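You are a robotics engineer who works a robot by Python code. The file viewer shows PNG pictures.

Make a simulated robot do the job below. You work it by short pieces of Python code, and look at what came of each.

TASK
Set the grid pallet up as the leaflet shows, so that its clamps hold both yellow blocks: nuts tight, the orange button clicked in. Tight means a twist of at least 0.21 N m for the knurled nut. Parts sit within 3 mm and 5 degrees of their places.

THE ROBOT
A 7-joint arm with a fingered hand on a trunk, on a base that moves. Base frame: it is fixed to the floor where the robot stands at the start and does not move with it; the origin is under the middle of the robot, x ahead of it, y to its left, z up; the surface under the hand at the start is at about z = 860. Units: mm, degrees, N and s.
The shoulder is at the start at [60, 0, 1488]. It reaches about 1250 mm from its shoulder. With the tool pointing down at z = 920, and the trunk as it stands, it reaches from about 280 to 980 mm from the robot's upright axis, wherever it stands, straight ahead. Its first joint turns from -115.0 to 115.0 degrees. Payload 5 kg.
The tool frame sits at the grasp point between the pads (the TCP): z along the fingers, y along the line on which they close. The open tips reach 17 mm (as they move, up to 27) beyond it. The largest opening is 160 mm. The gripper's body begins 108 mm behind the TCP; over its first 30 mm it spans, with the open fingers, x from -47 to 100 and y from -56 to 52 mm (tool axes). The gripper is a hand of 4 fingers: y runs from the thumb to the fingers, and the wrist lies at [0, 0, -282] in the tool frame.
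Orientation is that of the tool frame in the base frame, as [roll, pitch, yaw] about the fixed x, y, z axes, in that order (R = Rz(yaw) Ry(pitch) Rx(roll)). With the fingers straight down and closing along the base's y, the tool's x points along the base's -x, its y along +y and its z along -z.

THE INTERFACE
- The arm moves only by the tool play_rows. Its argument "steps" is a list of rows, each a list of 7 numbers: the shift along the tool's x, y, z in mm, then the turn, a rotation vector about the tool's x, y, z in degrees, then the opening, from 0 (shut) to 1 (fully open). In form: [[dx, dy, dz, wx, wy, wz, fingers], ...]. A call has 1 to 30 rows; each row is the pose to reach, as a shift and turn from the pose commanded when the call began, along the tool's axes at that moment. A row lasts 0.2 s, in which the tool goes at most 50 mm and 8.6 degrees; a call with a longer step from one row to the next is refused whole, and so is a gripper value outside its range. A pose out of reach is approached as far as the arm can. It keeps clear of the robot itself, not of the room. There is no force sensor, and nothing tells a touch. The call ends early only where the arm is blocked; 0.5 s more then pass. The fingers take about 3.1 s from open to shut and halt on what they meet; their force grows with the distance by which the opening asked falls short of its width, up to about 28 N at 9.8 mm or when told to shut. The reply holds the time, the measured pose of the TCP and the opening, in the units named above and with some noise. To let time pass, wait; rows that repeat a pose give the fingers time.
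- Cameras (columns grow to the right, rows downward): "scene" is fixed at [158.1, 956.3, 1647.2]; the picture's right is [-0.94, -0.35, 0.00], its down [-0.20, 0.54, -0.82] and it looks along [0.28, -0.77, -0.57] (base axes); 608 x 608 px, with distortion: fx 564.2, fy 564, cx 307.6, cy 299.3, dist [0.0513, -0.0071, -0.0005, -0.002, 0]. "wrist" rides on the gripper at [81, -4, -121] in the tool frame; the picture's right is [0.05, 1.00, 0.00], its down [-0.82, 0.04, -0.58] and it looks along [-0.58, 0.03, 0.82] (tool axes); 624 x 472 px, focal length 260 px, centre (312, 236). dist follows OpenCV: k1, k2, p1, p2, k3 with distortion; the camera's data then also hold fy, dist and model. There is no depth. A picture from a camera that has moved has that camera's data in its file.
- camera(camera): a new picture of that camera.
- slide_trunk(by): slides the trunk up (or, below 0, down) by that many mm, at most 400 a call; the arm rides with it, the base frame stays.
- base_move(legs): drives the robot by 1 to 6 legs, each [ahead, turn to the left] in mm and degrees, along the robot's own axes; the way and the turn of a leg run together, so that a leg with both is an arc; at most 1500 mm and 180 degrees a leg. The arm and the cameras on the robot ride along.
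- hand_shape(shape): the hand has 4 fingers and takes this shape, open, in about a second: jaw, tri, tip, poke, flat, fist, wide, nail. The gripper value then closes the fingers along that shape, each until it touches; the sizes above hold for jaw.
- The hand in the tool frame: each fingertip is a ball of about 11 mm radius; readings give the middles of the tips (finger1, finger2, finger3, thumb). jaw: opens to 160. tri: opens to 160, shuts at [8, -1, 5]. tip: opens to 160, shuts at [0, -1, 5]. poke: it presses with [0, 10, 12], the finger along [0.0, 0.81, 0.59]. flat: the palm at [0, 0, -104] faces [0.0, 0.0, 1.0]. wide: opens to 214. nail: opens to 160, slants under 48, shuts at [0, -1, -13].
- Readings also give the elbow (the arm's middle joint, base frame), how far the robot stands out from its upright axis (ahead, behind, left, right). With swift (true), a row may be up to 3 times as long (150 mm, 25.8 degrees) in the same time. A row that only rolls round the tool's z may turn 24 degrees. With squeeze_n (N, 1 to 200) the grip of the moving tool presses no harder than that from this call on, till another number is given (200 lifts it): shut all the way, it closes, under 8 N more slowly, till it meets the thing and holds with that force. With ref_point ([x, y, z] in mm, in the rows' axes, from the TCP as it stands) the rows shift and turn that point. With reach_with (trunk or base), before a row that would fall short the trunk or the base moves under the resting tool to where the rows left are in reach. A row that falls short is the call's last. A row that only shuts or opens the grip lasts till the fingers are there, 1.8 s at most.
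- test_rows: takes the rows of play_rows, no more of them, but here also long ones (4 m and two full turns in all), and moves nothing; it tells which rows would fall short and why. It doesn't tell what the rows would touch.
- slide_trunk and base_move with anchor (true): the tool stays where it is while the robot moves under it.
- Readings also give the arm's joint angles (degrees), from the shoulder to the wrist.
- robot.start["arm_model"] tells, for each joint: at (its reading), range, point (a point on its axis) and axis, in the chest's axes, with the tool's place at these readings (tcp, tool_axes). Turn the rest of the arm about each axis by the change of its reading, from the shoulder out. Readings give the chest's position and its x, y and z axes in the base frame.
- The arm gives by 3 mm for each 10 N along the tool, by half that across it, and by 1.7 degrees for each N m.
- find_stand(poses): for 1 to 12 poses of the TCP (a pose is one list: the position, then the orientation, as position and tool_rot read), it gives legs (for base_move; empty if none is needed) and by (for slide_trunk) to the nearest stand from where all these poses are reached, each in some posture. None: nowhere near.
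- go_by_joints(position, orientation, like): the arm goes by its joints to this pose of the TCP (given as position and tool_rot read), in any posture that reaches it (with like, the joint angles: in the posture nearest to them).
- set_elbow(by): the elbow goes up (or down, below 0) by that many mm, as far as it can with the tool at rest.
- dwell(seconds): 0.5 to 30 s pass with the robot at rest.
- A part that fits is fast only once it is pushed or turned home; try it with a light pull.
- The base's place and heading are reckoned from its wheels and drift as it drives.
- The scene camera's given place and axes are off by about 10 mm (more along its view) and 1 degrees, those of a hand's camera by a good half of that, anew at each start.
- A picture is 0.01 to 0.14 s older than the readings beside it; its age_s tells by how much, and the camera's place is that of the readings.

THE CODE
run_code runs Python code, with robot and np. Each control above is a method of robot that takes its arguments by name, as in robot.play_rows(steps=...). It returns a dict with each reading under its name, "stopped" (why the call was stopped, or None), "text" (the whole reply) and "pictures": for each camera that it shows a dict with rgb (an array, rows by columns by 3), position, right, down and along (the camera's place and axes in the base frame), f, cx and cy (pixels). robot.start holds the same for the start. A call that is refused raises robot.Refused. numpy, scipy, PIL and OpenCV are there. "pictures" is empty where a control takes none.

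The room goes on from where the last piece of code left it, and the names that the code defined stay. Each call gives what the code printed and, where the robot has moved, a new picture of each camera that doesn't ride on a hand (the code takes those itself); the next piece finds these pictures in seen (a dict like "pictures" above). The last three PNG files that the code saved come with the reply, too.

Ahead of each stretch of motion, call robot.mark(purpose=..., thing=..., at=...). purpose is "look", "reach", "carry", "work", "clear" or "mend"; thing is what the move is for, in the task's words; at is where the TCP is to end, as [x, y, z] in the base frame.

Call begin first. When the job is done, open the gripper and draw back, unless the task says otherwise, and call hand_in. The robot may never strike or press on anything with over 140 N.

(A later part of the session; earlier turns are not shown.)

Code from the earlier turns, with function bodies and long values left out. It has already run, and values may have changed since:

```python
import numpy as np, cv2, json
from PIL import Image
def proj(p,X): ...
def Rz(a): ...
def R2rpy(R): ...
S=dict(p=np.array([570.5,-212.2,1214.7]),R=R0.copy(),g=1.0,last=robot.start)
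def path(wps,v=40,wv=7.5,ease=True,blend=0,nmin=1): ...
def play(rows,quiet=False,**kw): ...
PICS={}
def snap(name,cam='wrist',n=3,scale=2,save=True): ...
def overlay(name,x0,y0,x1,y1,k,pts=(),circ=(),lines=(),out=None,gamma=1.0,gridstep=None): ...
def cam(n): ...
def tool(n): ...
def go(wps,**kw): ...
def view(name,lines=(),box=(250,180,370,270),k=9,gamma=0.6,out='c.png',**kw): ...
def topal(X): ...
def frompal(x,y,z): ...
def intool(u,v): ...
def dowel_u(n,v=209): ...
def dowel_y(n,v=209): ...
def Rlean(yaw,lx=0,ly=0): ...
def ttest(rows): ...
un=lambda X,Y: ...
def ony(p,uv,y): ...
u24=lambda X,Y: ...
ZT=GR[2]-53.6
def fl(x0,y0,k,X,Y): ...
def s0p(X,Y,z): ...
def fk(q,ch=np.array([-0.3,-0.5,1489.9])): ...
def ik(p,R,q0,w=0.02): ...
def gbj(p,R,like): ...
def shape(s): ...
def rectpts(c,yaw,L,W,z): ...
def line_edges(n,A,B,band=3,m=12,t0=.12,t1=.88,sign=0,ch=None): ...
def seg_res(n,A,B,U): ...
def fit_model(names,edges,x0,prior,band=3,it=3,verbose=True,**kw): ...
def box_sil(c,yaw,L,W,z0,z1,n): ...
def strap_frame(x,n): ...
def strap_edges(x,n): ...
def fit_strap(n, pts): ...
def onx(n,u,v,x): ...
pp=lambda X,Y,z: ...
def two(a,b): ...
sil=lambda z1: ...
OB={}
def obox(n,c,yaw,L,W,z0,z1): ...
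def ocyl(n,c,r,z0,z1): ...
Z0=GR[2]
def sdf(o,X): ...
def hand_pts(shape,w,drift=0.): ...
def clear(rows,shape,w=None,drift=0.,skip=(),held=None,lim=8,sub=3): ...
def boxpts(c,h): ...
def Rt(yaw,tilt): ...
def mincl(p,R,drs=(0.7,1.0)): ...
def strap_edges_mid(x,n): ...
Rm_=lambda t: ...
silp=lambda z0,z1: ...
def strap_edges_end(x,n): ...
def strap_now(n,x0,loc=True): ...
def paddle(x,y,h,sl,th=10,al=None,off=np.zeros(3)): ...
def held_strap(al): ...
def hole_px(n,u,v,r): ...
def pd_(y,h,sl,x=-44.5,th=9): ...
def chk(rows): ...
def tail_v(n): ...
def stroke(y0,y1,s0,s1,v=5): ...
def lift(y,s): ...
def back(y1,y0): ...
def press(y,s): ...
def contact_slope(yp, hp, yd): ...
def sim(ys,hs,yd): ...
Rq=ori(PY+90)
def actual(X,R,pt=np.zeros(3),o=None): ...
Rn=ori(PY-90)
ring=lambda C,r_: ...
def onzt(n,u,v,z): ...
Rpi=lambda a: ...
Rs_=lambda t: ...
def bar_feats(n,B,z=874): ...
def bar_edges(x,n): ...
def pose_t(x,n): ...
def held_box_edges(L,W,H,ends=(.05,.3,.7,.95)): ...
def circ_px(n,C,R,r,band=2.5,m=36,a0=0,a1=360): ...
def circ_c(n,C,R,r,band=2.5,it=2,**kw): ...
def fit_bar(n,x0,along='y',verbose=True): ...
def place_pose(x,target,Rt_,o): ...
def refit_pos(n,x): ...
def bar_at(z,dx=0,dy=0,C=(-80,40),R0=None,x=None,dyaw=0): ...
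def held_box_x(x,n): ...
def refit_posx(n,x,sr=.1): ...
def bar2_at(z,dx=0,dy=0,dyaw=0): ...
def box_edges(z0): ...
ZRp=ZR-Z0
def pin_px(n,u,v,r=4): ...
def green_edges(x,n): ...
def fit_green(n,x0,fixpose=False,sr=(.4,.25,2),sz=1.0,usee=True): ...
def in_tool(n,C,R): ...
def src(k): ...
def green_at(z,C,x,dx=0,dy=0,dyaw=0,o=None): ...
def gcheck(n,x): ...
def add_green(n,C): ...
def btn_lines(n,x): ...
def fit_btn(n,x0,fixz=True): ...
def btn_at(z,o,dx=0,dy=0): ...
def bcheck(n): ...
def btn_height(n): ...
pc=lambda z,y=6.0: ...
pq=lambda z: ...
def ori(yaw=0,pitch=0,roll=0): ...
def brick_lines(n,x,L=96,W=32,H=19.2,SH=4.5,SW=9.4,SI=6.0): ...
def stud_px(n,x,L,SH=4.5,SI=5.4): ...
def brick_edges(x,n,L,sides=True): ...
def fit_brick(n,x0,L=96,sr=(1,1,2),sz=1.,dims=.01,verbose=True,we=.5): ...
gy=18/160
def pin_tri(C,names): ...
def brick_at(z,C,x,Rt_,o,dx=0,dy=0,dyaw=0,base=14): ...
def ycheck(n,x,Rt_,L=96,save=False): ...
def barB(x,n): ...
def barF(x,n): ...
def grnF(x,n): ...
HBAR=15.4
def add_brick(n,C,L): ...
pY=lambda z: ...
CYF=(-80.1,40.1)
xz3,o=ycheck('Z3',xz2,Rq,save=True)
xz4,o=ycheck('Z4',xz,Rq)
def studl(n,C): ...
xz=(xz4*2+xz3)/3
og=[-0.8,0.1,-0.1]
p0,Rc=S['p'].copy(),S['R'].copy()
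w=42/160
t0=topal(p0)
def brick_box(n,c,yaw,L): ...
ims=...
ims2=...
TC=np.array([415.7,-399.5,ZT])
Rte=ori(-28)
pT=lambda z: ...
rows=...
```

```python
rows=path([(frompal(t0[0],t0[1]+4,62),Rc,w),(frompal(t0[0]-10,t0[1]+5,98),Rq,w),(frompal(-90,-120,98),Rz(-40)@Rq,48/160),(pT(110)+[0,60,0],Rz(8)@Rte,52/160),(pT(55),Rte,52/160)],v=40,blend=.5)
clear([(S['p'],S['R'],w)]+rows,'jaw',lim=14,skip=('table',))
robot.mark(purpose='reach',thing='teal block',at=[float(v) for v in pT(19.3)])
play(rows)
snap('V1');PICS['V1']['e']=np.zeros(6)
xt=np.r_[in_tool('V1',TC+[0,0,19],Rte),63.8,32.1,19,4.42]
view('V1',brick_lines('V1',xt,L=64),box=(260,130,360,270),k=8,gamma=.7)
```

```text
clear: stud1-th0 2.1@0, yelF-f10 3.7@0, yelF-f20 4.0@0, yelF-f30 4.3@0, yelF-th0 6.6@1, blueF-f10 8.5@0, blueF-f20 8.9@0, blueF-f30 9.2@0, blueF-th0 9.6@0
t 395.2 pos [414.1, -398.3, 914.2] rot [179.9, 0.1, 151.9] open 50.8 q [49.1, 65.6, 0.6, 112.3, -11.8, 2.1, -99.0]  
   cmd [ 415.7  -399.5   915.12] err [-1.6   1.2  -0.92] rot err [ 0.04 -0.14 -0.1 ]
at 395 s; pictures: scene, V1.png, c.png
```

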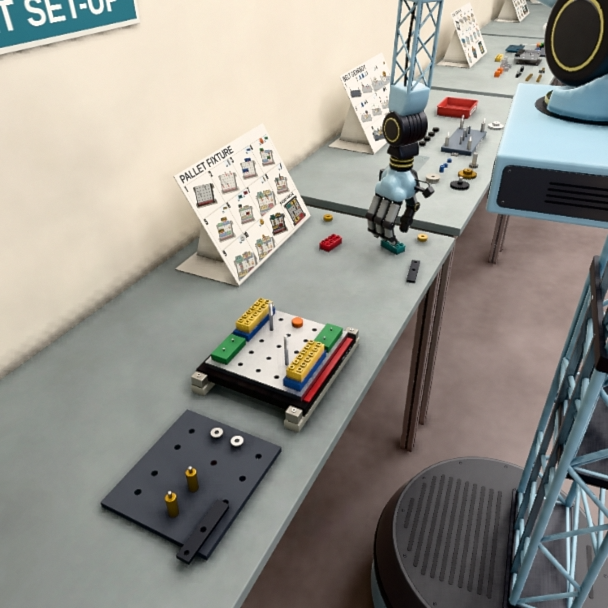

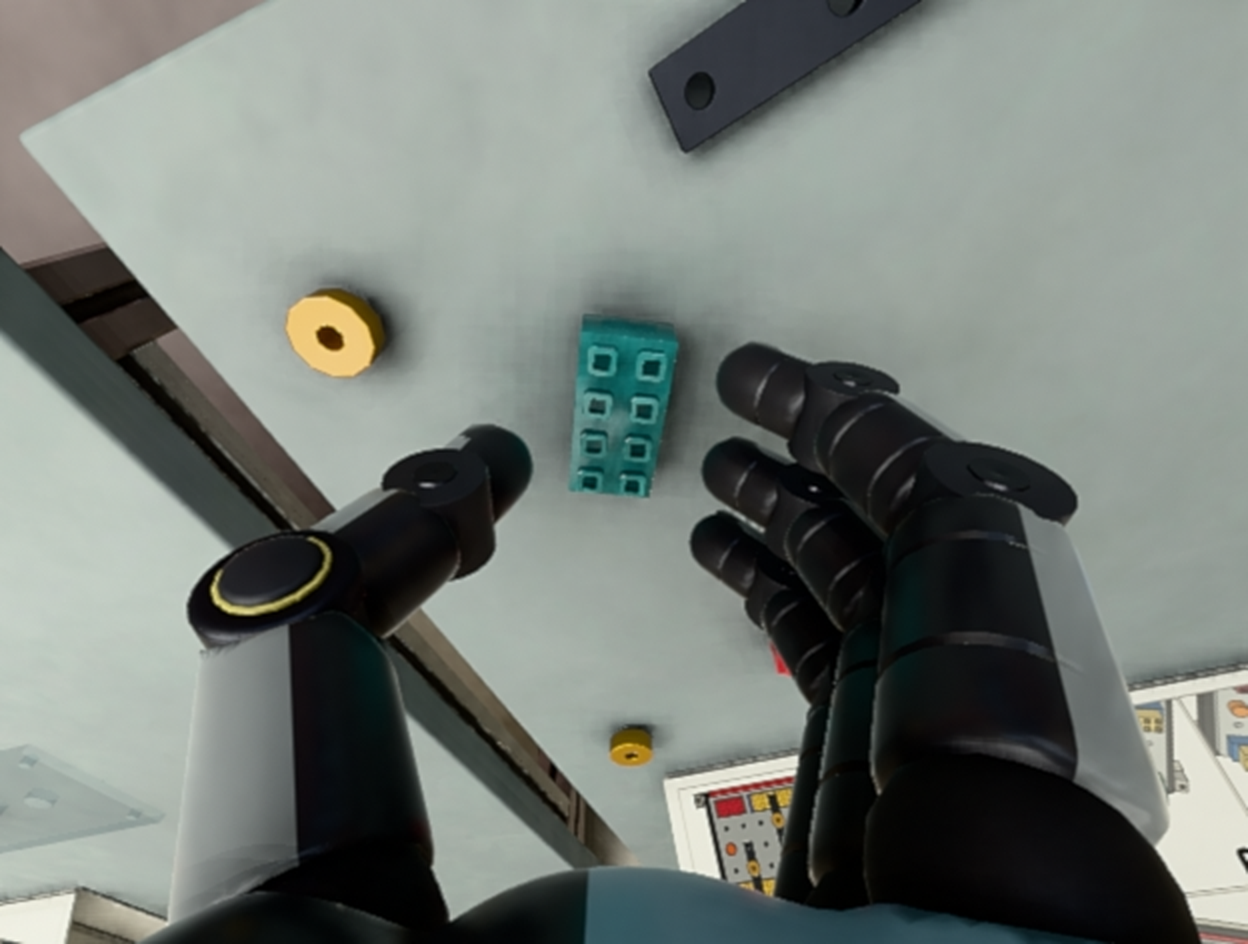

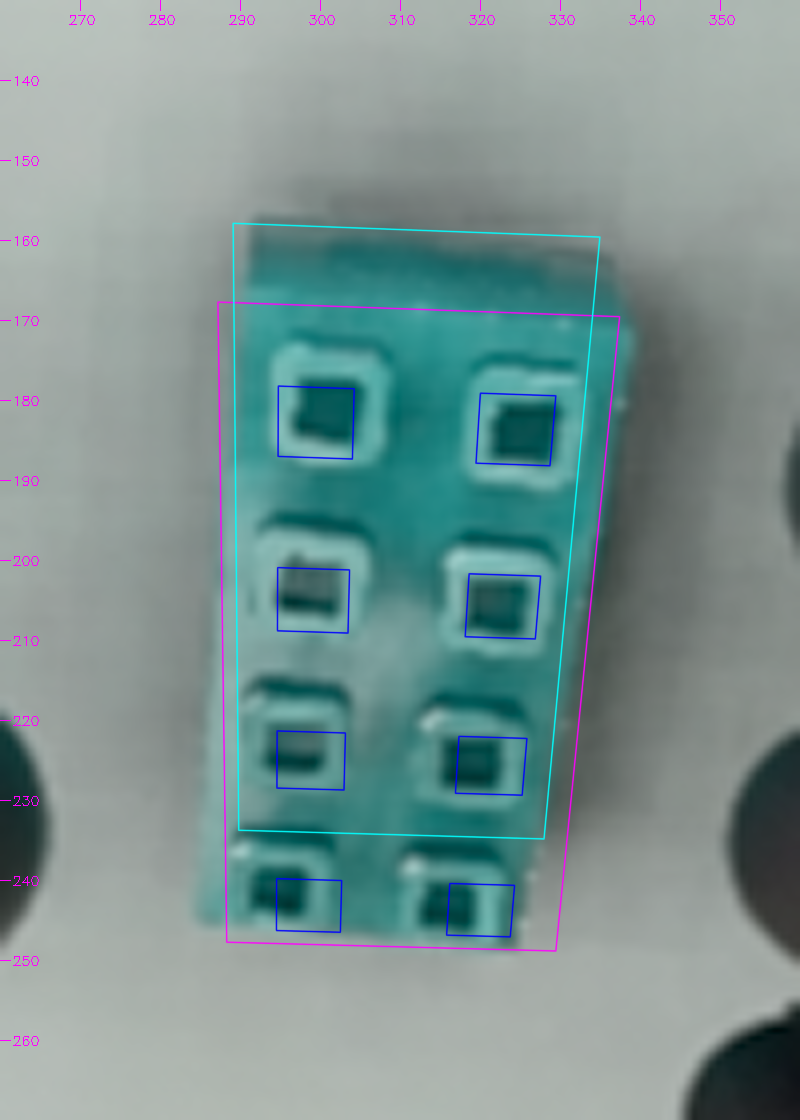

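```python
x0=xt.copy();x0[0]+=0.7;x0[1]-=0.9;x0[5]+=4.2
xt1=fit_brick('V1',x0,L=64,sr=(.2,.2,3),sz=1,we=2);C,R=pose_t(xt1,'V1');print(C,R2rpy(R))
Rte=ori(R2rpy(R)[2]-180)
off=tool('V1')[0]-S['p'];print(off)
pg=np.r_[C[:2],ZT+19.9]-Rte@[0,-1,0]-np.r_[off[:2]*0.4,0]
go([(pg,Rte,42/160)],v=15)
r=play([(pg,Rte,gy)],squeeze_n=20);print(r['fingertips'])
snap('V2',save=False);xt2=fit_brick('V2',np.r_[0,-1,0.3,0,0,0,xt[6:]],L=64,sr=(3,3,3),sz=3,we=2)
view('V2',brick_lines('V2',xt2,L=64),box=(250,140,370,300),k=7,gamma=.7)
```

```text
V1 [-1.22  0.18 35.99  0.04  0.17  4.27 63.8  32.1  19.    4.42] studs 8 rms 0.08 edges [-0.3, 0.37, -0.2, 0.42]
[ 415.36 -400.37  877.75] [-180.     -0.02  147.54]
[-1.59 -0.42 -1.39]
t 396.3 pos [416.0, -398.7, 879.0] rot [179.8, -0.1, 147.5] open 42.4 q [48.6, 69.7, 0.4, 109.3, -9.9, 1.2, -96.1]  
   cmd [ 416.53 -399.36  880.02] err [-0.53  0.66 -1.02] rot err [ 0.22 -0.02 -0.04]
t 397.6 pos [416.0, -398.8, 879.1] rot [179.8, -0.1, 147.5] open 28.6 q [48.6, 69.7, 0.4, 109.3, -9.9, 1.2, -96.1]  
   cmd [ 416.53 -399.36  880.02] err [-0.53  0.56 -0.92] rot err [ 0.22 -0.02 -0.04]
[[30.1, 25.1, 6.3], [0.1, 24.3, 5.3], [-30.3, 24.2, 5.7], [0.0, -25.1, 2.7]]
V2 [-0.15  0.07 -0.18  1.25 -0.18  1.23 63.8  32.1  19.    4.42] studs 8 rms 0.07 edges [-0.13, 0.45, -0.23, -0.08]
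at 398 s; pictures: scene, c.png
```

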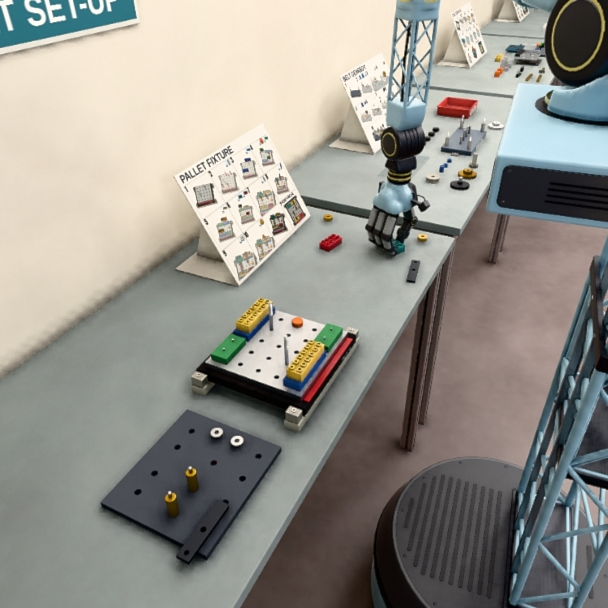

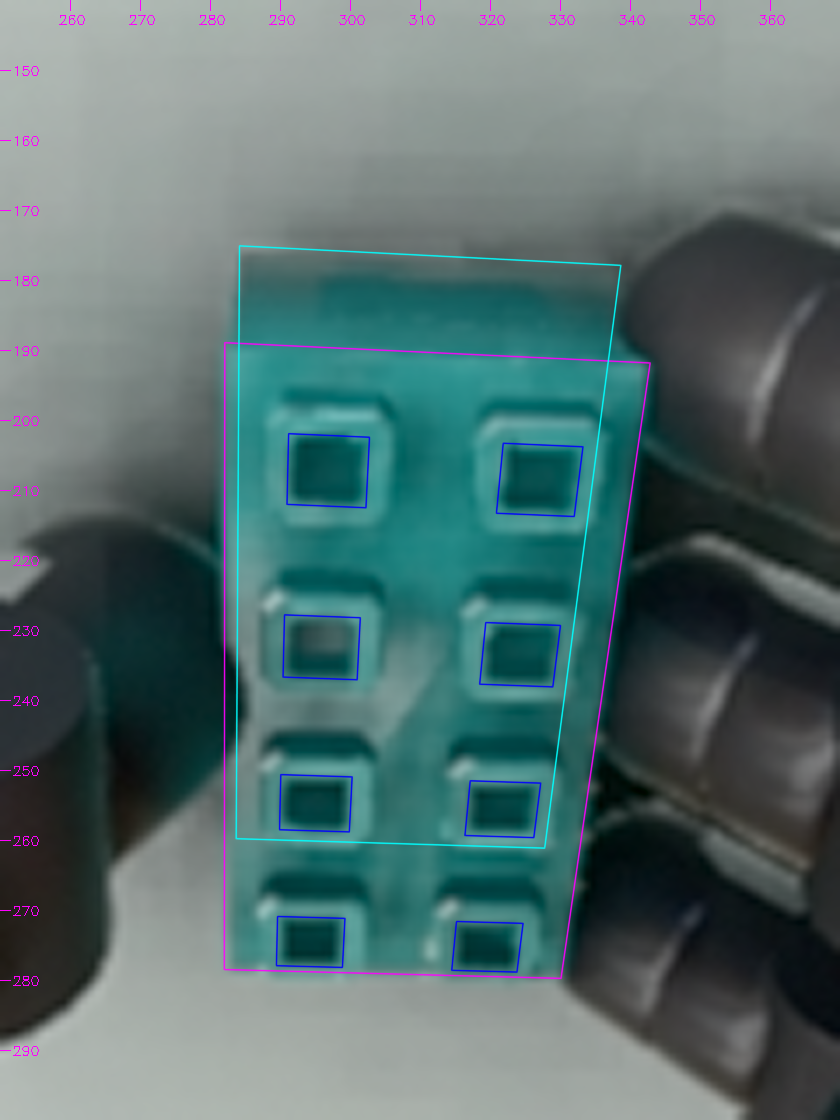

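```python
for C_ in((80,44),(80,76)): ob_=pin_tri(frompal(*C_,22),['Y4','Y6','Z3','Z6','Y0','L7'])
for C_ in((-80,-44),(-80,-76)): ob_=pin_tri(frompal(*C_,22),['Y4','Y6','Z3','Z6','Y0','K5','O5'])
OB.pop('teal')
CGB=(79.7,60)
pH,RH=brick_at(16,CGB,xt2,Rn,[0.3,0,-0.4],base=15.2);tp_=topal(pH);print(tp_)
rows=path([(pg+[0,0,40],Rte,gy),(pg+[25,110,125],Rz(-12)@Rte,gy),(frompal(10,-130,102),Rz(18)@Rn,gy),(frompal(75,20,102),RH,gy),(frompal(tp_[0],tp_[1],80),RH,gy),(pH,RH,gy)],v=42,blend=.7)
heldt=np.array([[a,b,z] for a in np.linspace(-32,32,7) for b in(-16,0,16) for z in(0,19)],float)
clear(rows[1:]+[(pH-[0,0,16],RH,gy)],'jaw',w=30,held=heldt,lim=14);print(len(rows),ttest(rows+[(pH-[0,0,17],RH,gy)]))
```

```text
Y4 [79.32 43.45 22.  ] cam [ 72.  28. 176.]
   Y6 [79.33 43.42 22.  ] cam [ 72.  30. 163.]
   Z3 [78.27 42.89 22.  ] cam [-73. -29. 178.]
   Z6 [78.27 42.86 22.  ] cam [-71. -31. 160.]
   Y0 [79.34 43.21 22.  ] cam [116. -21. 221.]
   L7 [79.38 43.55 22.  ] cam [ 79. 149. 144.]
   Z3 [78.27 74.7  22.  ] cam [-73. -29. 178.]
   Z6 [78.25 74.78 22.  ] cam [-71. -31. 160.]
   L7 [79.25 75.81 22.  ] cam [ 79. 149. 144.]
   Y4 [-79.38 -43.48  22.  ] cam [ 72.  28. 176.]
   Y6 [-79.2  -43.53  22.  ] cam [ 72.  30. 163.]
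   Z3 [-80.   -43.86  22.  ] cam [-73. -29. 178.]
   Z6 [-79.96 -43.86  22.  ] cam [-71. -31. 160.]
   Y0 [-80.2  -43.93  22.  ] cam [116. -21. 221.]
   K5 [-80.1  -43.41  22.  ] cam [-82.  29. 145.]
   Y4 [-79.56 -75.44  22.  ] cam [ 72.  28. 176.]
   Y6 [-79.56 -75.33  22.  ] cam [ 72.  30. 163.]
   Y0 [-79.68 -75.61  22.  ] cam [116. -21. 221.]
   K5 [-80.08 -75.65  22.  ] cam [-82.  29. 145.]
   O5 [-79.38 -75.54  22.  ] cam [ 84. -51. 163.]
[79.34 60.11 50.42]
clear: greenB-held -0.0@19, greenB-16-held 3.0@19, greenB16-held 3.1@19, greenB-f1nail 4.1@19, greenB-f2nail 4.5@19, greenB-f30 5.1@19, greenB-th0 6.0@19, blueB-f3nail 11.0@19, blueB-held 12.6@19, yelB-f30 13.2@19, stud3-held 13.8@15
20 every row is in reach
at 398 s; pictures: scene
```

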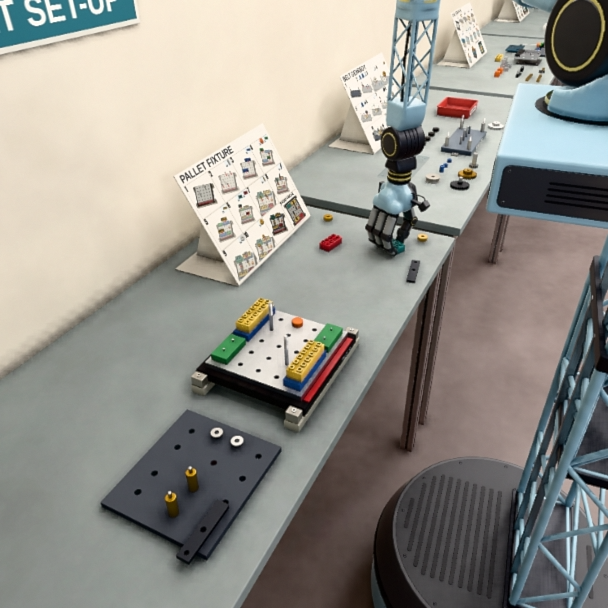

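```python
CGB=(79.3,59.45);CGF=(-80.05,-59.8);HG=15.3
pH,RH=brick_at(16,CGB,xt2,Rn,[0.4,0,-0.3],base=HG);tp_=topal(pH)
rows=path([(pg+[0,0,40],Rte,gy),(pg+[25,110,125],Rz(-12)@Rte,gy),(frompal(10,-130,102),Rz(18)@Rn,gy),(frompal(75,20,102),RH,gy),(frompal(tp_[0],tp_[1],80),RH,gy),(pH,RH,gy)],v=42,blend=.7)
robot.mark(purpose='carry',thing='teal block',at=[float(v) for v in pH-[0,0,16]])
play(rows)
xt3,o=ycheck('V3',xt2,Rn,L=64)
og=np.array([0.3,0,-0.3])+0.3*(o-[0.3,0,-0.3])
go([brick_at(8,CGB,xt3,Rn,og,base=HG)+(gy,)],v=4)
xt4,o=ycheck('V4',xt3,Rn,L=64,save=True)
```

```text
t 402.1 pos [603.3, 206.4, 963.6] rot [178.7, -0.2, 85.1] open 27.9 q [-33.1, 62.5, -14.2, 109.6, 58.9, 14.1, -26.7]  
   cmd [602.85 206.   964.14] err [ 0.45  0.4  -0.54] rot err [ 0.03 -0.05  0.16]
V3 holes 4 [] tool [603.19 206.65 962.91] off [ 0.34  0.65 -1.24] rot off [-0.1  -0.01  0.27]
V3 [-0.84  0.04  0.52  1.33 -0.15  0.91 63.8  32.1  19.    4.42] studs 8 rms 0.06 edges [0.28, 0.09, 0.56, 0.47]
underside [79.16 59.38 29.67] rot [ 0.07 -0.07 -0.59]
t 403.1 pos [601.9, 207.2, 957.8] rot [178.6, -0.1, 84.8] open 27.9 q [-32.9, 63.0, -13.8, 109.3, 59.3, 13.7, -26.4]  
   cmd [603.02 206.49 957.12] err [-1.12  0.71  0.68] rot err [-0.05 -0.07  0.18]
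V4 holes 4 [] tool [602.39 207.29 956.79] off [-0.62  0.8  -0.33] rot off [0.03 0.09 0.1 ]
V4 [-0.84  0.05  0.53  1.32 -0.15  0.91 63.8  32.1  19.    4.42] studs 8 rms 0.05 edges [0.3, -0.02, 0.39, 0.46]
underside [78.29 59.95 23.55] rot [ 0.09  0.02 -0.11]
at 403 s; pictures: scene, V4.png
```

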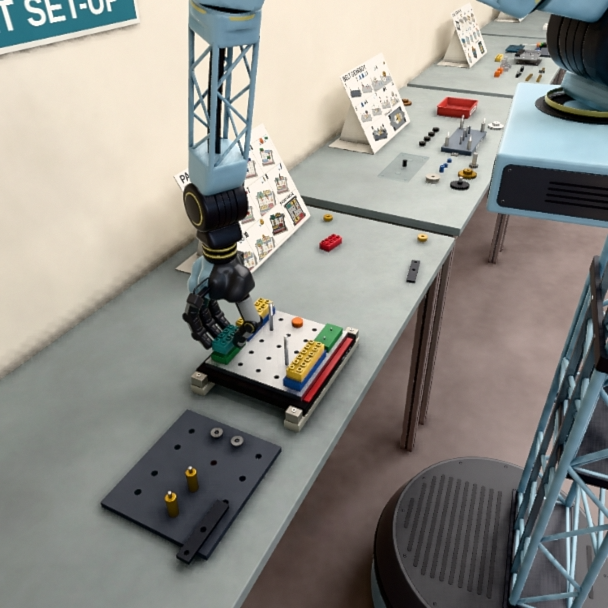

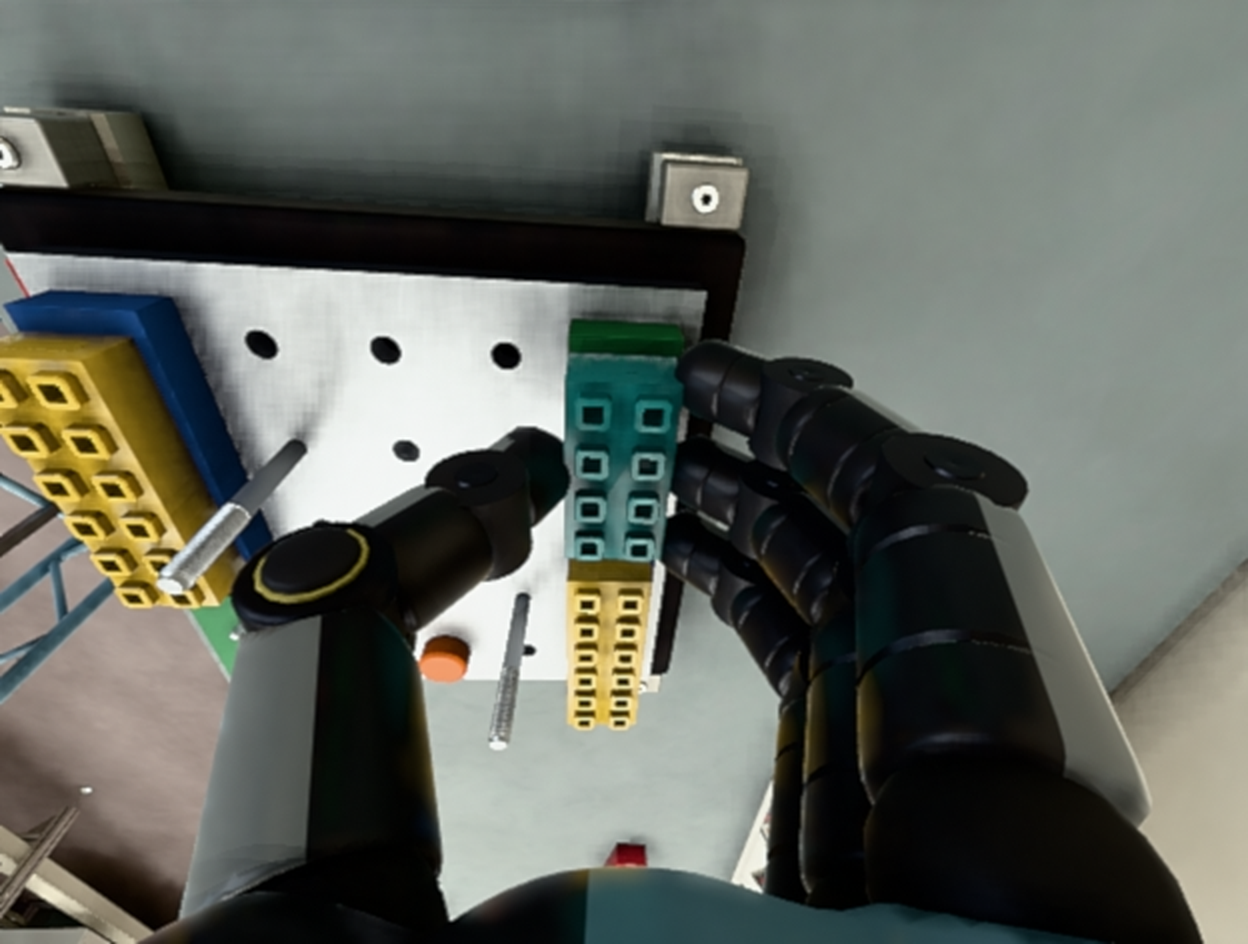

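```python
og=[-0.3,0.55,-0.3]
play([brick_at(z,CGB,xt4,Rn,og,base=HG)+(gy,) for z in(7.7,7,5,3)])
xt5,o=ycheck('V5',xt4,Rn,L=64)
if abs(xt5[2]-xt4[2])<0.5 and o[2]<0.9 and abs(xt5[4]-xt4[4])<0.8:
    play([brick_at(z,CGB,xt4,Rn,og,base=HG)+(gy,) for z in(1,-1.3)])
    xt6,o=ycheck('V6',xt4,Rn,L=64)
```

```text
t 404.2 pos [603.4, 205.1, 952.2] rot [178.6, -0.1, 84.8] open 27.9 q [-32.4, 63.6, -13.4, 108.9, 59.3, 13.3, -26.7]  
   cmd [603.62 206.14 951.84] err [-0.22 -1.04  0.36] rot err [-0.04 -0.07  0.18]
V5 holes 4 [] tool [603.58 205.96 951.23] off [-0.04 -0.18 -0.61] rot off [-0.    0.13  0.14]
V5 [-0.73  0.04  0.38  1.38 -0.08  0.89 63.8  32.1  19.    4.42] studs 8 rms 0.05 edges [0.38, 0.16, 0.44, -0.53]
underside [79.56 58.88 18.13] rot [ 0.19  0.05 -0.15]
t 404.9 pos [603.9, 206.0, 948.4] rot [178.5, -0.1, 84.8] open 27.9 q [-32.2, 63.9, -13.1, 108.7, 59.4, 13.0, -26.8]  
   cmd [603.62 206.14 947.54] err [ 0.28 -0.14  0.86] rot err [-0.05 -0.17  0.18]
V6 holes 4 [] tool [603.72 206.36 948.28] off [0.1  0.22 0.74] rot off [0.02 0.03 0.09]
V6 [-0.65  0.02  0.13  1.35 -0.06  0.89 63.8  32.1  19.    4.42] studs 8 rms 0.08 edges [0.32, 0.18, -0.08, -1.13]
underside [79.67 59.39 15.43] rot [ 0.06  0.11 -0.11]
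at 405 s; pictures: scene
```

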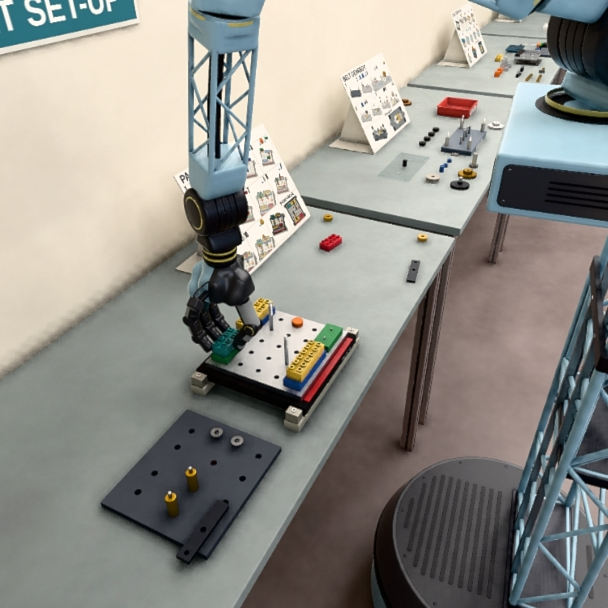

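```python
p0,Rc=S['p'].copy(),S['R'].copy();t0=topal(p0)
robot.mark(purpose='clear',thing='teal block',at=[float(v) for v in frompal(t0[0],t0[1],80)])
play([(p0+[0,0,1.3],Rc,gy),(p0+[0,0,1.3],Rc,w)],quiet=True)
xt7,o=ycheck('V7',xt4,Rn,L=64)
add_brick('tealB',CGB,64);OB.pop('greenB16');OB.pop('greenB-16')
RC=np.array([580.2,-355.5,ZT]);Rre=ori(72.7-180)
pT=lambda z:RC+[0,0,z]-Rre@[0,-0.5,0]
rows=path([(frompal(t0[0],t0[1],66),Rc,w),(frompal(t0[0]+5,t0[1]-30,100),Rn,w),(frompal(90,-130,100),Rz(-3)@Rn,48/160),(pT(105)+[0,50,0],Rre,52/160),(pT(55),Rre,52/160)],v=42,blend=.6)
clear([(S['p'],S['R'],w)]+rows+[(pT(19.3),Rre,42/160)],'jaw',lim=20,skip=('table',));print(len(rows),ttest(rows+[(pT(19.3),Rre,42/160)]))
```

```text
V7 holes 3 [] tool [603.45 206.58 947.87] off [-0.17  0.44 -0.97] rot off [0.02 0.09 0.1 ]
V7 [-0.65 -0.01 -0.09  1.68 -0.3   0.95 63.8  32.1  19.    4.42] studs 8 rms 0.06 edges [0.55, 0.21, 0.07, -0.49]
underside [79.21 59.49 15.24] rot [ 0.44 -0.15 -0.06]
clear: tealB-f10 4.6@0, tealB-f20 5.0@0, red-th0 5.3@18, red-f10 5.4@18, red-f20 5.4@18, red-f30 5.4@18, tealB-f30 5.5@0, tealB-th0 5.6@1, greenB-f10 8.9@0, greenB-f20 9.1@0, greenB-f30 9.4@0, greenB-th0 10.3@0, stud3-thnail 13.0@4, blueB-f30 14.2@0, plate-thnail 15.1@0, yelB-f30 15.9@1, plate-f1nail 17.5@0, plate-f2nail 17.5@0, plate-f3nail 17.6@0
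17 every row is in reach
at 406 s; pictures: scene
```

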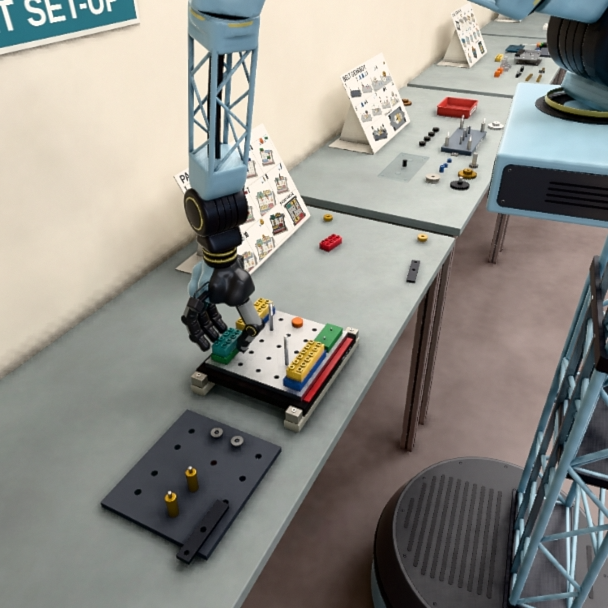

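```python
robot.mark(purpose='reach',thing='red block',at=[float(v) for v in pT(19.3)])
play(rows)
snap('W1');PICS['W1']['e']=np.zeros(6)
x0=np.r_[in_tool('W1',RC+[0,0,19],Rre),63.8,32.1,19,4.42]
xr1=fit_brick('W1',x0,L=64,sr=(.2,.2,3),sz=1,we=2);C,R=pose_t(xr1,'W1');print(C,R2rpy(R))
view('W1',brick_lines('W1',xr1,L=64),box=(260,130,360,270),k=7,gamma=.7)
```

```text
t 410.2 pos [579.6, -357.1, 913.0] rot [179.9, -0.1, 72.6] open 50.9 q [22.1, 69.6, -15.5, 98.4, 50.0, 19.2, -58.7]  
   cmd [ 580.68 -355.65  915.12] err [-1.08 -1.45 -2.12] rot err [ 0.07 -0.13 -0.1 ]
W1 [ 1.43  0.95 34.41  0.02 -0.05 -0.14 63.8  32.1  19.    4.42] studs 8 rms 0.13 edges [-0.31, 0.23, -0.26, 0.55]
[ 580.89 -354.39  877.34] [-179.91    0.01   72.76]
at 410 s; pictures: scene, W1.png, c.png
```

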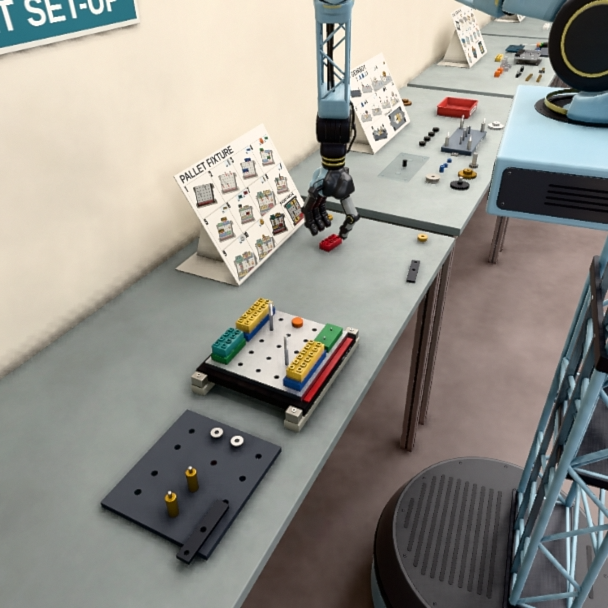

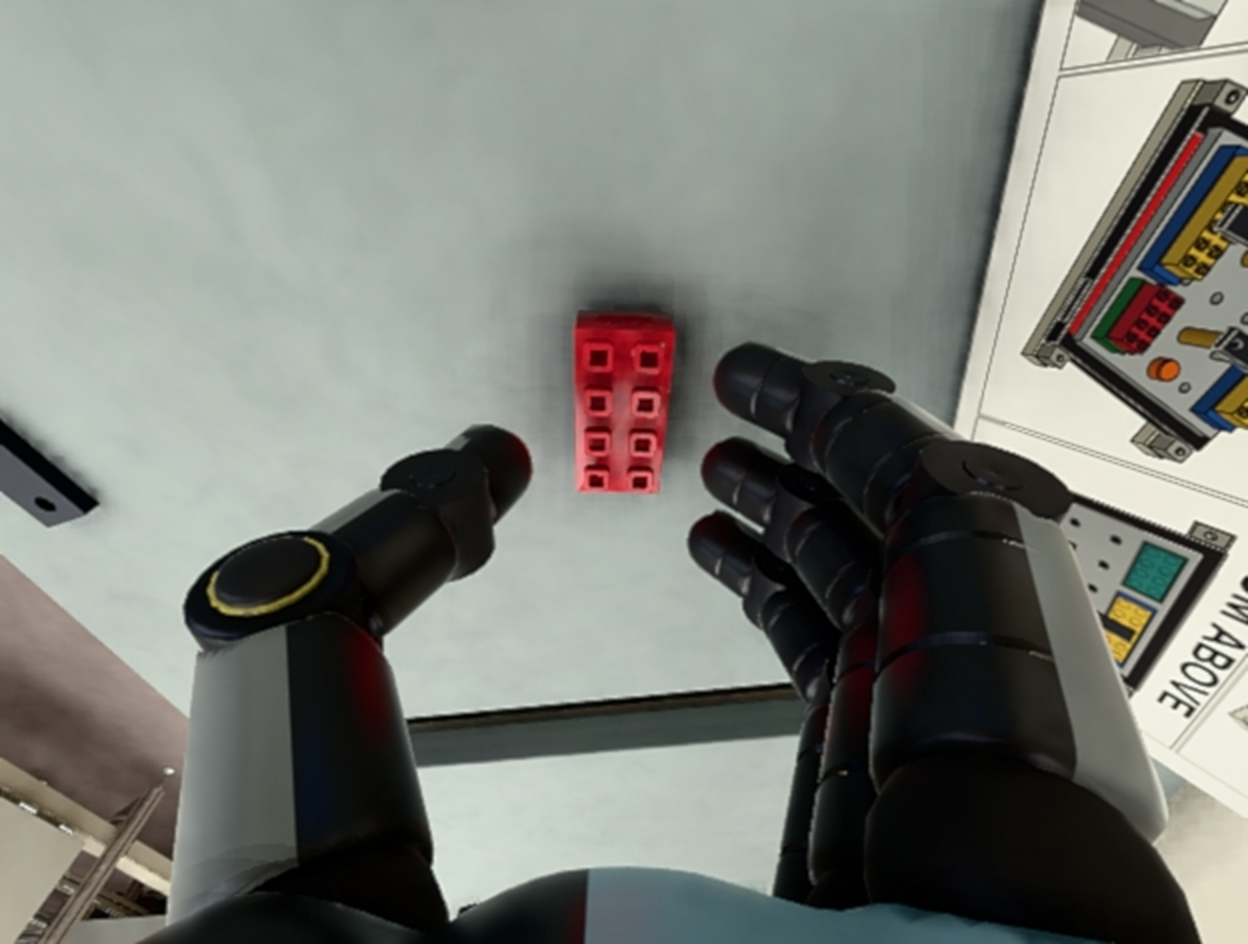

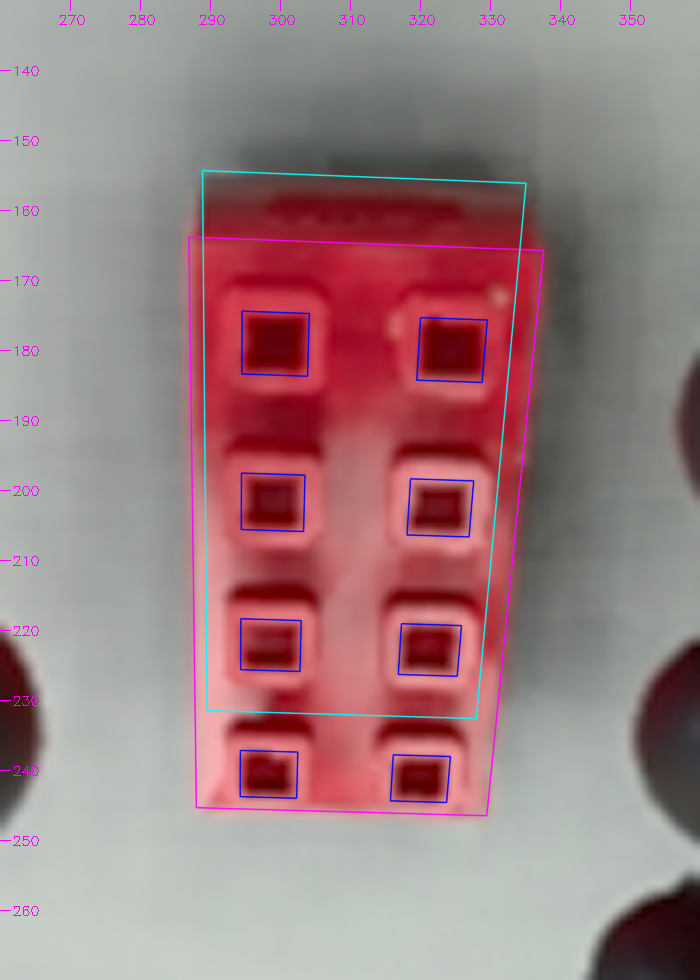

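```python
pg=np.r_[C[:2],ZT+20.2]-Rre@[0,-0.3,0]+[0.2,0.4,0]
go([(pg,Rre,42/160)],v=15)
r=play([(pg,Rre,gy)],squeeze_n=20);print(r['fingertips'])
snap('W2',save=False);xr2=fit_brick('W2',np.r_[0,0,0.3,1,0,0,xt[6:]],L=64,sr=(3,3,3),sz=3,we=2)
OB.pop('red')
pH,RH=brick_at(16,CGF,xr2,Rn,[0.3,0,-0.4],base=HG);tp_=topal(pH);print(tp_)
rows=path([(pg+[0,0,36],Rre,gy),(pg+[-45,130,100],Rz(4)@Rre,gy),(frompal(-75,-130,70),RH,gy),(frompal(tp_[0],tp_[1]-6,68),RH,gy),(pH,RH,gy)],v=40,blend=.7)
clear(rows[1:]+[(pH-[0,0,16],RH,gy)],'jaw',w=30,held=heldt,lim=14);print(len(rows),ttest(rows+[(pH-[0,0,17],RH,gy)]))
```

```text
t 411.6 pos [580.3, -353.1, 880.2] rot [179.9, 0.0, 72.6] open 41.9 q [23.0, 73.0, -14.0, 95.9, 50.1, 17.6, -58.6]  
   cmd [ 581.38 -354.08  880.32] err [-1.08  0.98 -0.12] rot err [-0.03 -0.1  -0.1 ]
t 412.9 pos [580.4, -353.2, 880.0] rot [179.9, -0.1, 72.6] open 29.5 q [23.0, 73.0, -14.0, 95.8, 50.1, 17.6, -58.6]  
   cmd [ 581.38 -354.08  880.32] err [-0.98  0.88 -0.32] rot err [ 0.07 -0.13 -0.1 ]
[[30.0, 25.3, 5.4], [0.1, 25.9, 6.0], [-29.9, 24.8, 7.0], [0.5, -25.2, 3.0]]
W2 [-0.95  0.67 -0.83  2.3   0.5  -0.45 63.8  32.1  19.    4.42] studs 8 rms 0.08 edges [0.14, 0.77, -0.06, -0.16]
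[-80.98 -58.88  49.84]
clear: greenF-held -1.1@15, greenF-16-held 2.4@15, greenF16-held 2.4@15, greenF-f3nail 4.4@15, greenF-f10 4.5@15, greenF-f2nail 4.5@15, greenF-th0 5.3@15, blueF-f1nail 9.9@15, blueF-held 12.2@15, yelF-f10 12.6@15, plate-held 13.9@15
16 every row is in reach
at 413 s; pictures: scene
```

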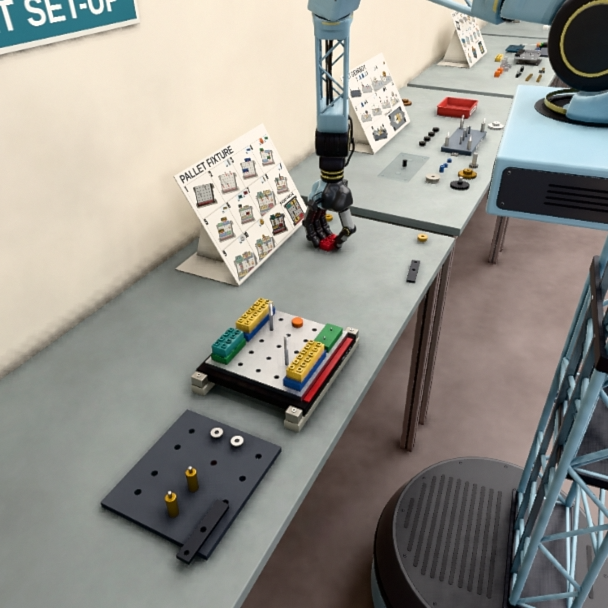

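```python
robot.mark(purpose='carry',thing='red block',at=[float(v) for v in pH-[0,0,16]])
play(rows)
xr3,o=ycheck('W3',xr2,Rn,L=64)
og=np.array([0.1,0,-0.3])+0.3*(o-[0.1,0,-0.3])
go([brick_at(8,CGF,xr3,Rn,og,base=HG)+(gy,)],v=4)
xr4,o=ycheck('W4',xr3,Rn,L=64)
```

```text
t 416.7 pos [432.0, 105.4, 963.3] rot [177.7, 0.4, 83.2] open 29.5 q [13.8, 67.3, 28.7, 135.0, 53.4, -34.2, -44.4]  
   cmd [431.02 105.8  963.56] err [ 0.98 -0.4  -0.26] rot err [ 0.09 -0.01 -0.04]
W3 holes 4 [] tool [431.04 105.85 962.85] off [ 0.02  0.05 -0.7 ] rot off [-0.01  0.02  0.02]
W3 [-0.88  0.62 -0.72  2.36  0.74 -0.42 63.8  32.1  19.    4.42] studs 8 rms 0.08 edges [0.07, 0.3, 0.17, 0.76]
underside [-80.4  -59.63  30.89] rot [0.07 0.22 0.01]
t 417.7 pos [430.7, 105.4, 955.4] rot [177.4, 0.8, 83.4] open 28.9 q [13.4, 68.2, 28.4, 134.4, 53.0, -34.8, -44.1]  
   cmd [431.28 105.7  955.68] err [-0.58 -0.3  -0.28] rot err [-0.1  -0.23  0.13]
W4 holes 4 [] tool [431.33 106.04 955.43] off [ 0.06  0.33 -0.26] rot off [-0.18 -0.03  0.05]
W4 [-1.15  0.53 -0.24  1.63  0.33 -0.46 63.8  32.1  19.    4.42] studs 8 rms 0.12 edges [0.52, 0.08, -0.17, 0.37]
underside [-79.92 -59.96  23.  ] rot [-0.77 -0.59 -0.09]
at 418 s; pictures: scene
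```

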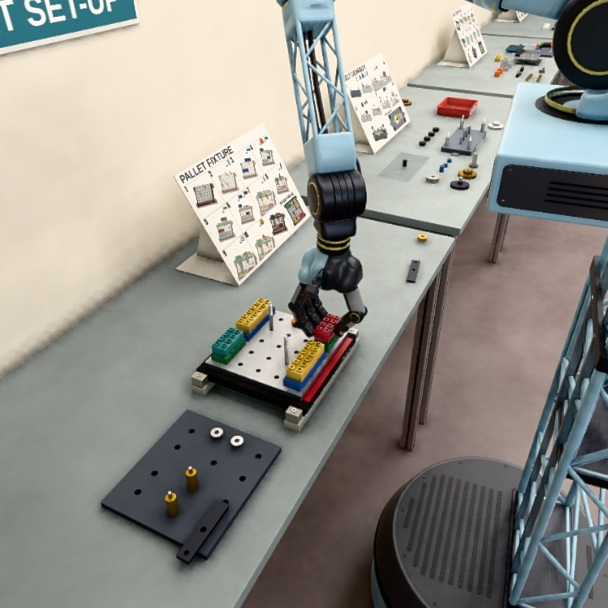

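```python
xr=(xr3+xr4)/2;og=[0.05,0.2,-0.3]
play([brick_at(z,CGF,xr,Rn,og,base=HG)+(gy,) for z in(7,5,3)])
xr5,o=ycheck('W5',xr,Rn,L=64)
if xr5[2]>xr[2]-0.7 and o[2]<0.9 and abs(xr5[4]-xr[4])<0.8:
    play([brick_at(z,CGF,xr,Rn,og,base=HG)+(gy,) for z in(1,-1.3)])
    xr6,o=ycheck('W6',xr,Rn,L=64)
```

```text
t 418.6 pos [432.2, 106.2, 950.1] rot [178.2, 0.5, 83.4] open 28.9 q [13.2, 68.6, 27.9, 133.7, 53.3, -33.8, -44.7]  
   cmd [431.35 105.66 950.81] err [ 0.85  0.54 -0.71] rot err [0.05 0.19 0.14]
W5 holes 4 [] tool [431.9  105.97 950.09] off [ 0.55  0.31 -0.71] rot off [-0.03  0.26  0.06]
W5 [-1.1   0.42 -0.27  1.79  0.35 -0.39 63.8  32.1  19.    4.42] studs 8 rms 0.1 edges [0.56, 0.32, -0.24, -0.6]
underside [-79.73 -59.79  17.67] rot [ 0.06 -0.24 -0.01]
t 419.3 pos [431.8, 106.4, 948.5] rot [178.2, 0.4, 83.4] open 29.0 q [13.3, 69.0, 27.8, 133.5, 53.0, -34.0, -44.5]  
   cmd [431.35 105.66 946.51] err [0.45 0.74 1.99] rot err [0.15 0.18 0.14]
W6 holes 4 [] tool [431.18 105.8  947.52] off [-0.17  0.14  1.01] rot off [0.01 0.31 0.02]
W6 [-1.26  0.43 -0.43  2.12  0.44 -0.32 63.8  32.1  19.    4.42] studs 8 rms 0.12 edges [0.24, 0.17, 0.02, 0.16]
underside [-80.55 -60.16  15.25] rot [ 0.44 -0.13  0.1 ]
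at 419 s; pictures: scene
```

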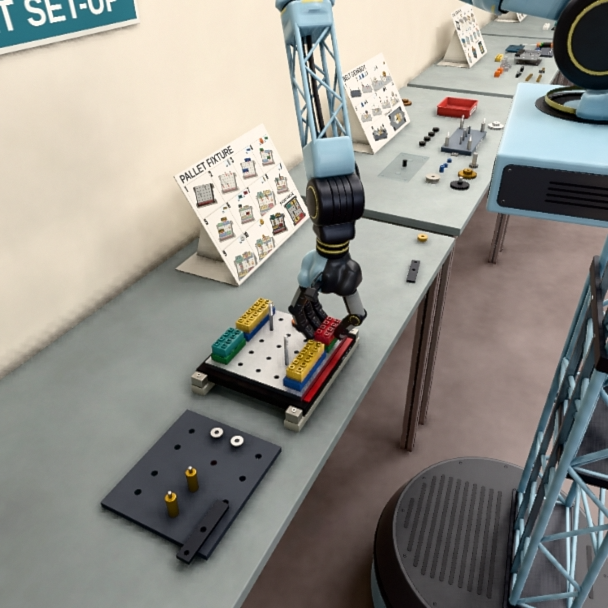

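```python
p0,Rc=S['p'].copy(),S['R'].copy();t0=topal(p0)
robot.mark(purpose='clear',thing='red block',at=[float(v) for v in frompal(-78,-20,104)])
play([(p0+[0,0,1.3],Rc,gy),(p0+[0,0,1.3],Rc,w)],quiet=True)
xr7,o=ycheck('W7',xr,Rn,L=64)
add_brick('redF',CGF,64);OB.pop('greenF16');OB.pop('greenF-16')
def post_lines(n,C,H=39.5,PH=8,R=np.eye(3)):
    p=cam(n);t=np.linspace(0,2*np.pi,60)
    return [(proj(p,C+np.c_[r_*np.cos(t),r_*np.sin(t),0*t+z]@R.T),col) for r_,z,col in((8,0,(0,255,255)),(8,H,(255,0,255)),(3,H,(0,0,255)),(2.2,H+PH,(255,0,0)))]
ims=[]
for n,y in(('O1',325),('O2',325),('J1',325),('L1',375),('Z6',325),('E4',325)):
    C=frompal(-25,y,ZRp);u,v=proj(cam(n),C+[0,0,24])[0]
    u=min(max(u,45),575);v=min(max(v,45),425)
    ims.append(overlay(n,int(u)-40,int(v)-40,int(u)+40,int(v)+40,7,lines=post_lines(n,C),gamma=.7,out='t.png'))
Image.fromarray(np.vstack([np.hstack(ims[:3]),np.hstack(ims[3:])])).save('c.png')
```

```text
W7 holes 4 [] tool [431.39 105.85 947.42] off [ 0.03  0.19 -0.38] rot off [0.   0.3  0.05]
W7 [-1.11  0.66 -0.82  1.82  0.84 -0.45 63.8  32.1  19.    4.42] studs 8 rms 0.11 edges [0.36, 0.4, 0.14, -0.44]
underside [-80.04 -59.8   15.55] rot [ 0.13  0.27 -0.07]
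at 421 s; pictures: scene, t.png, c.png
```

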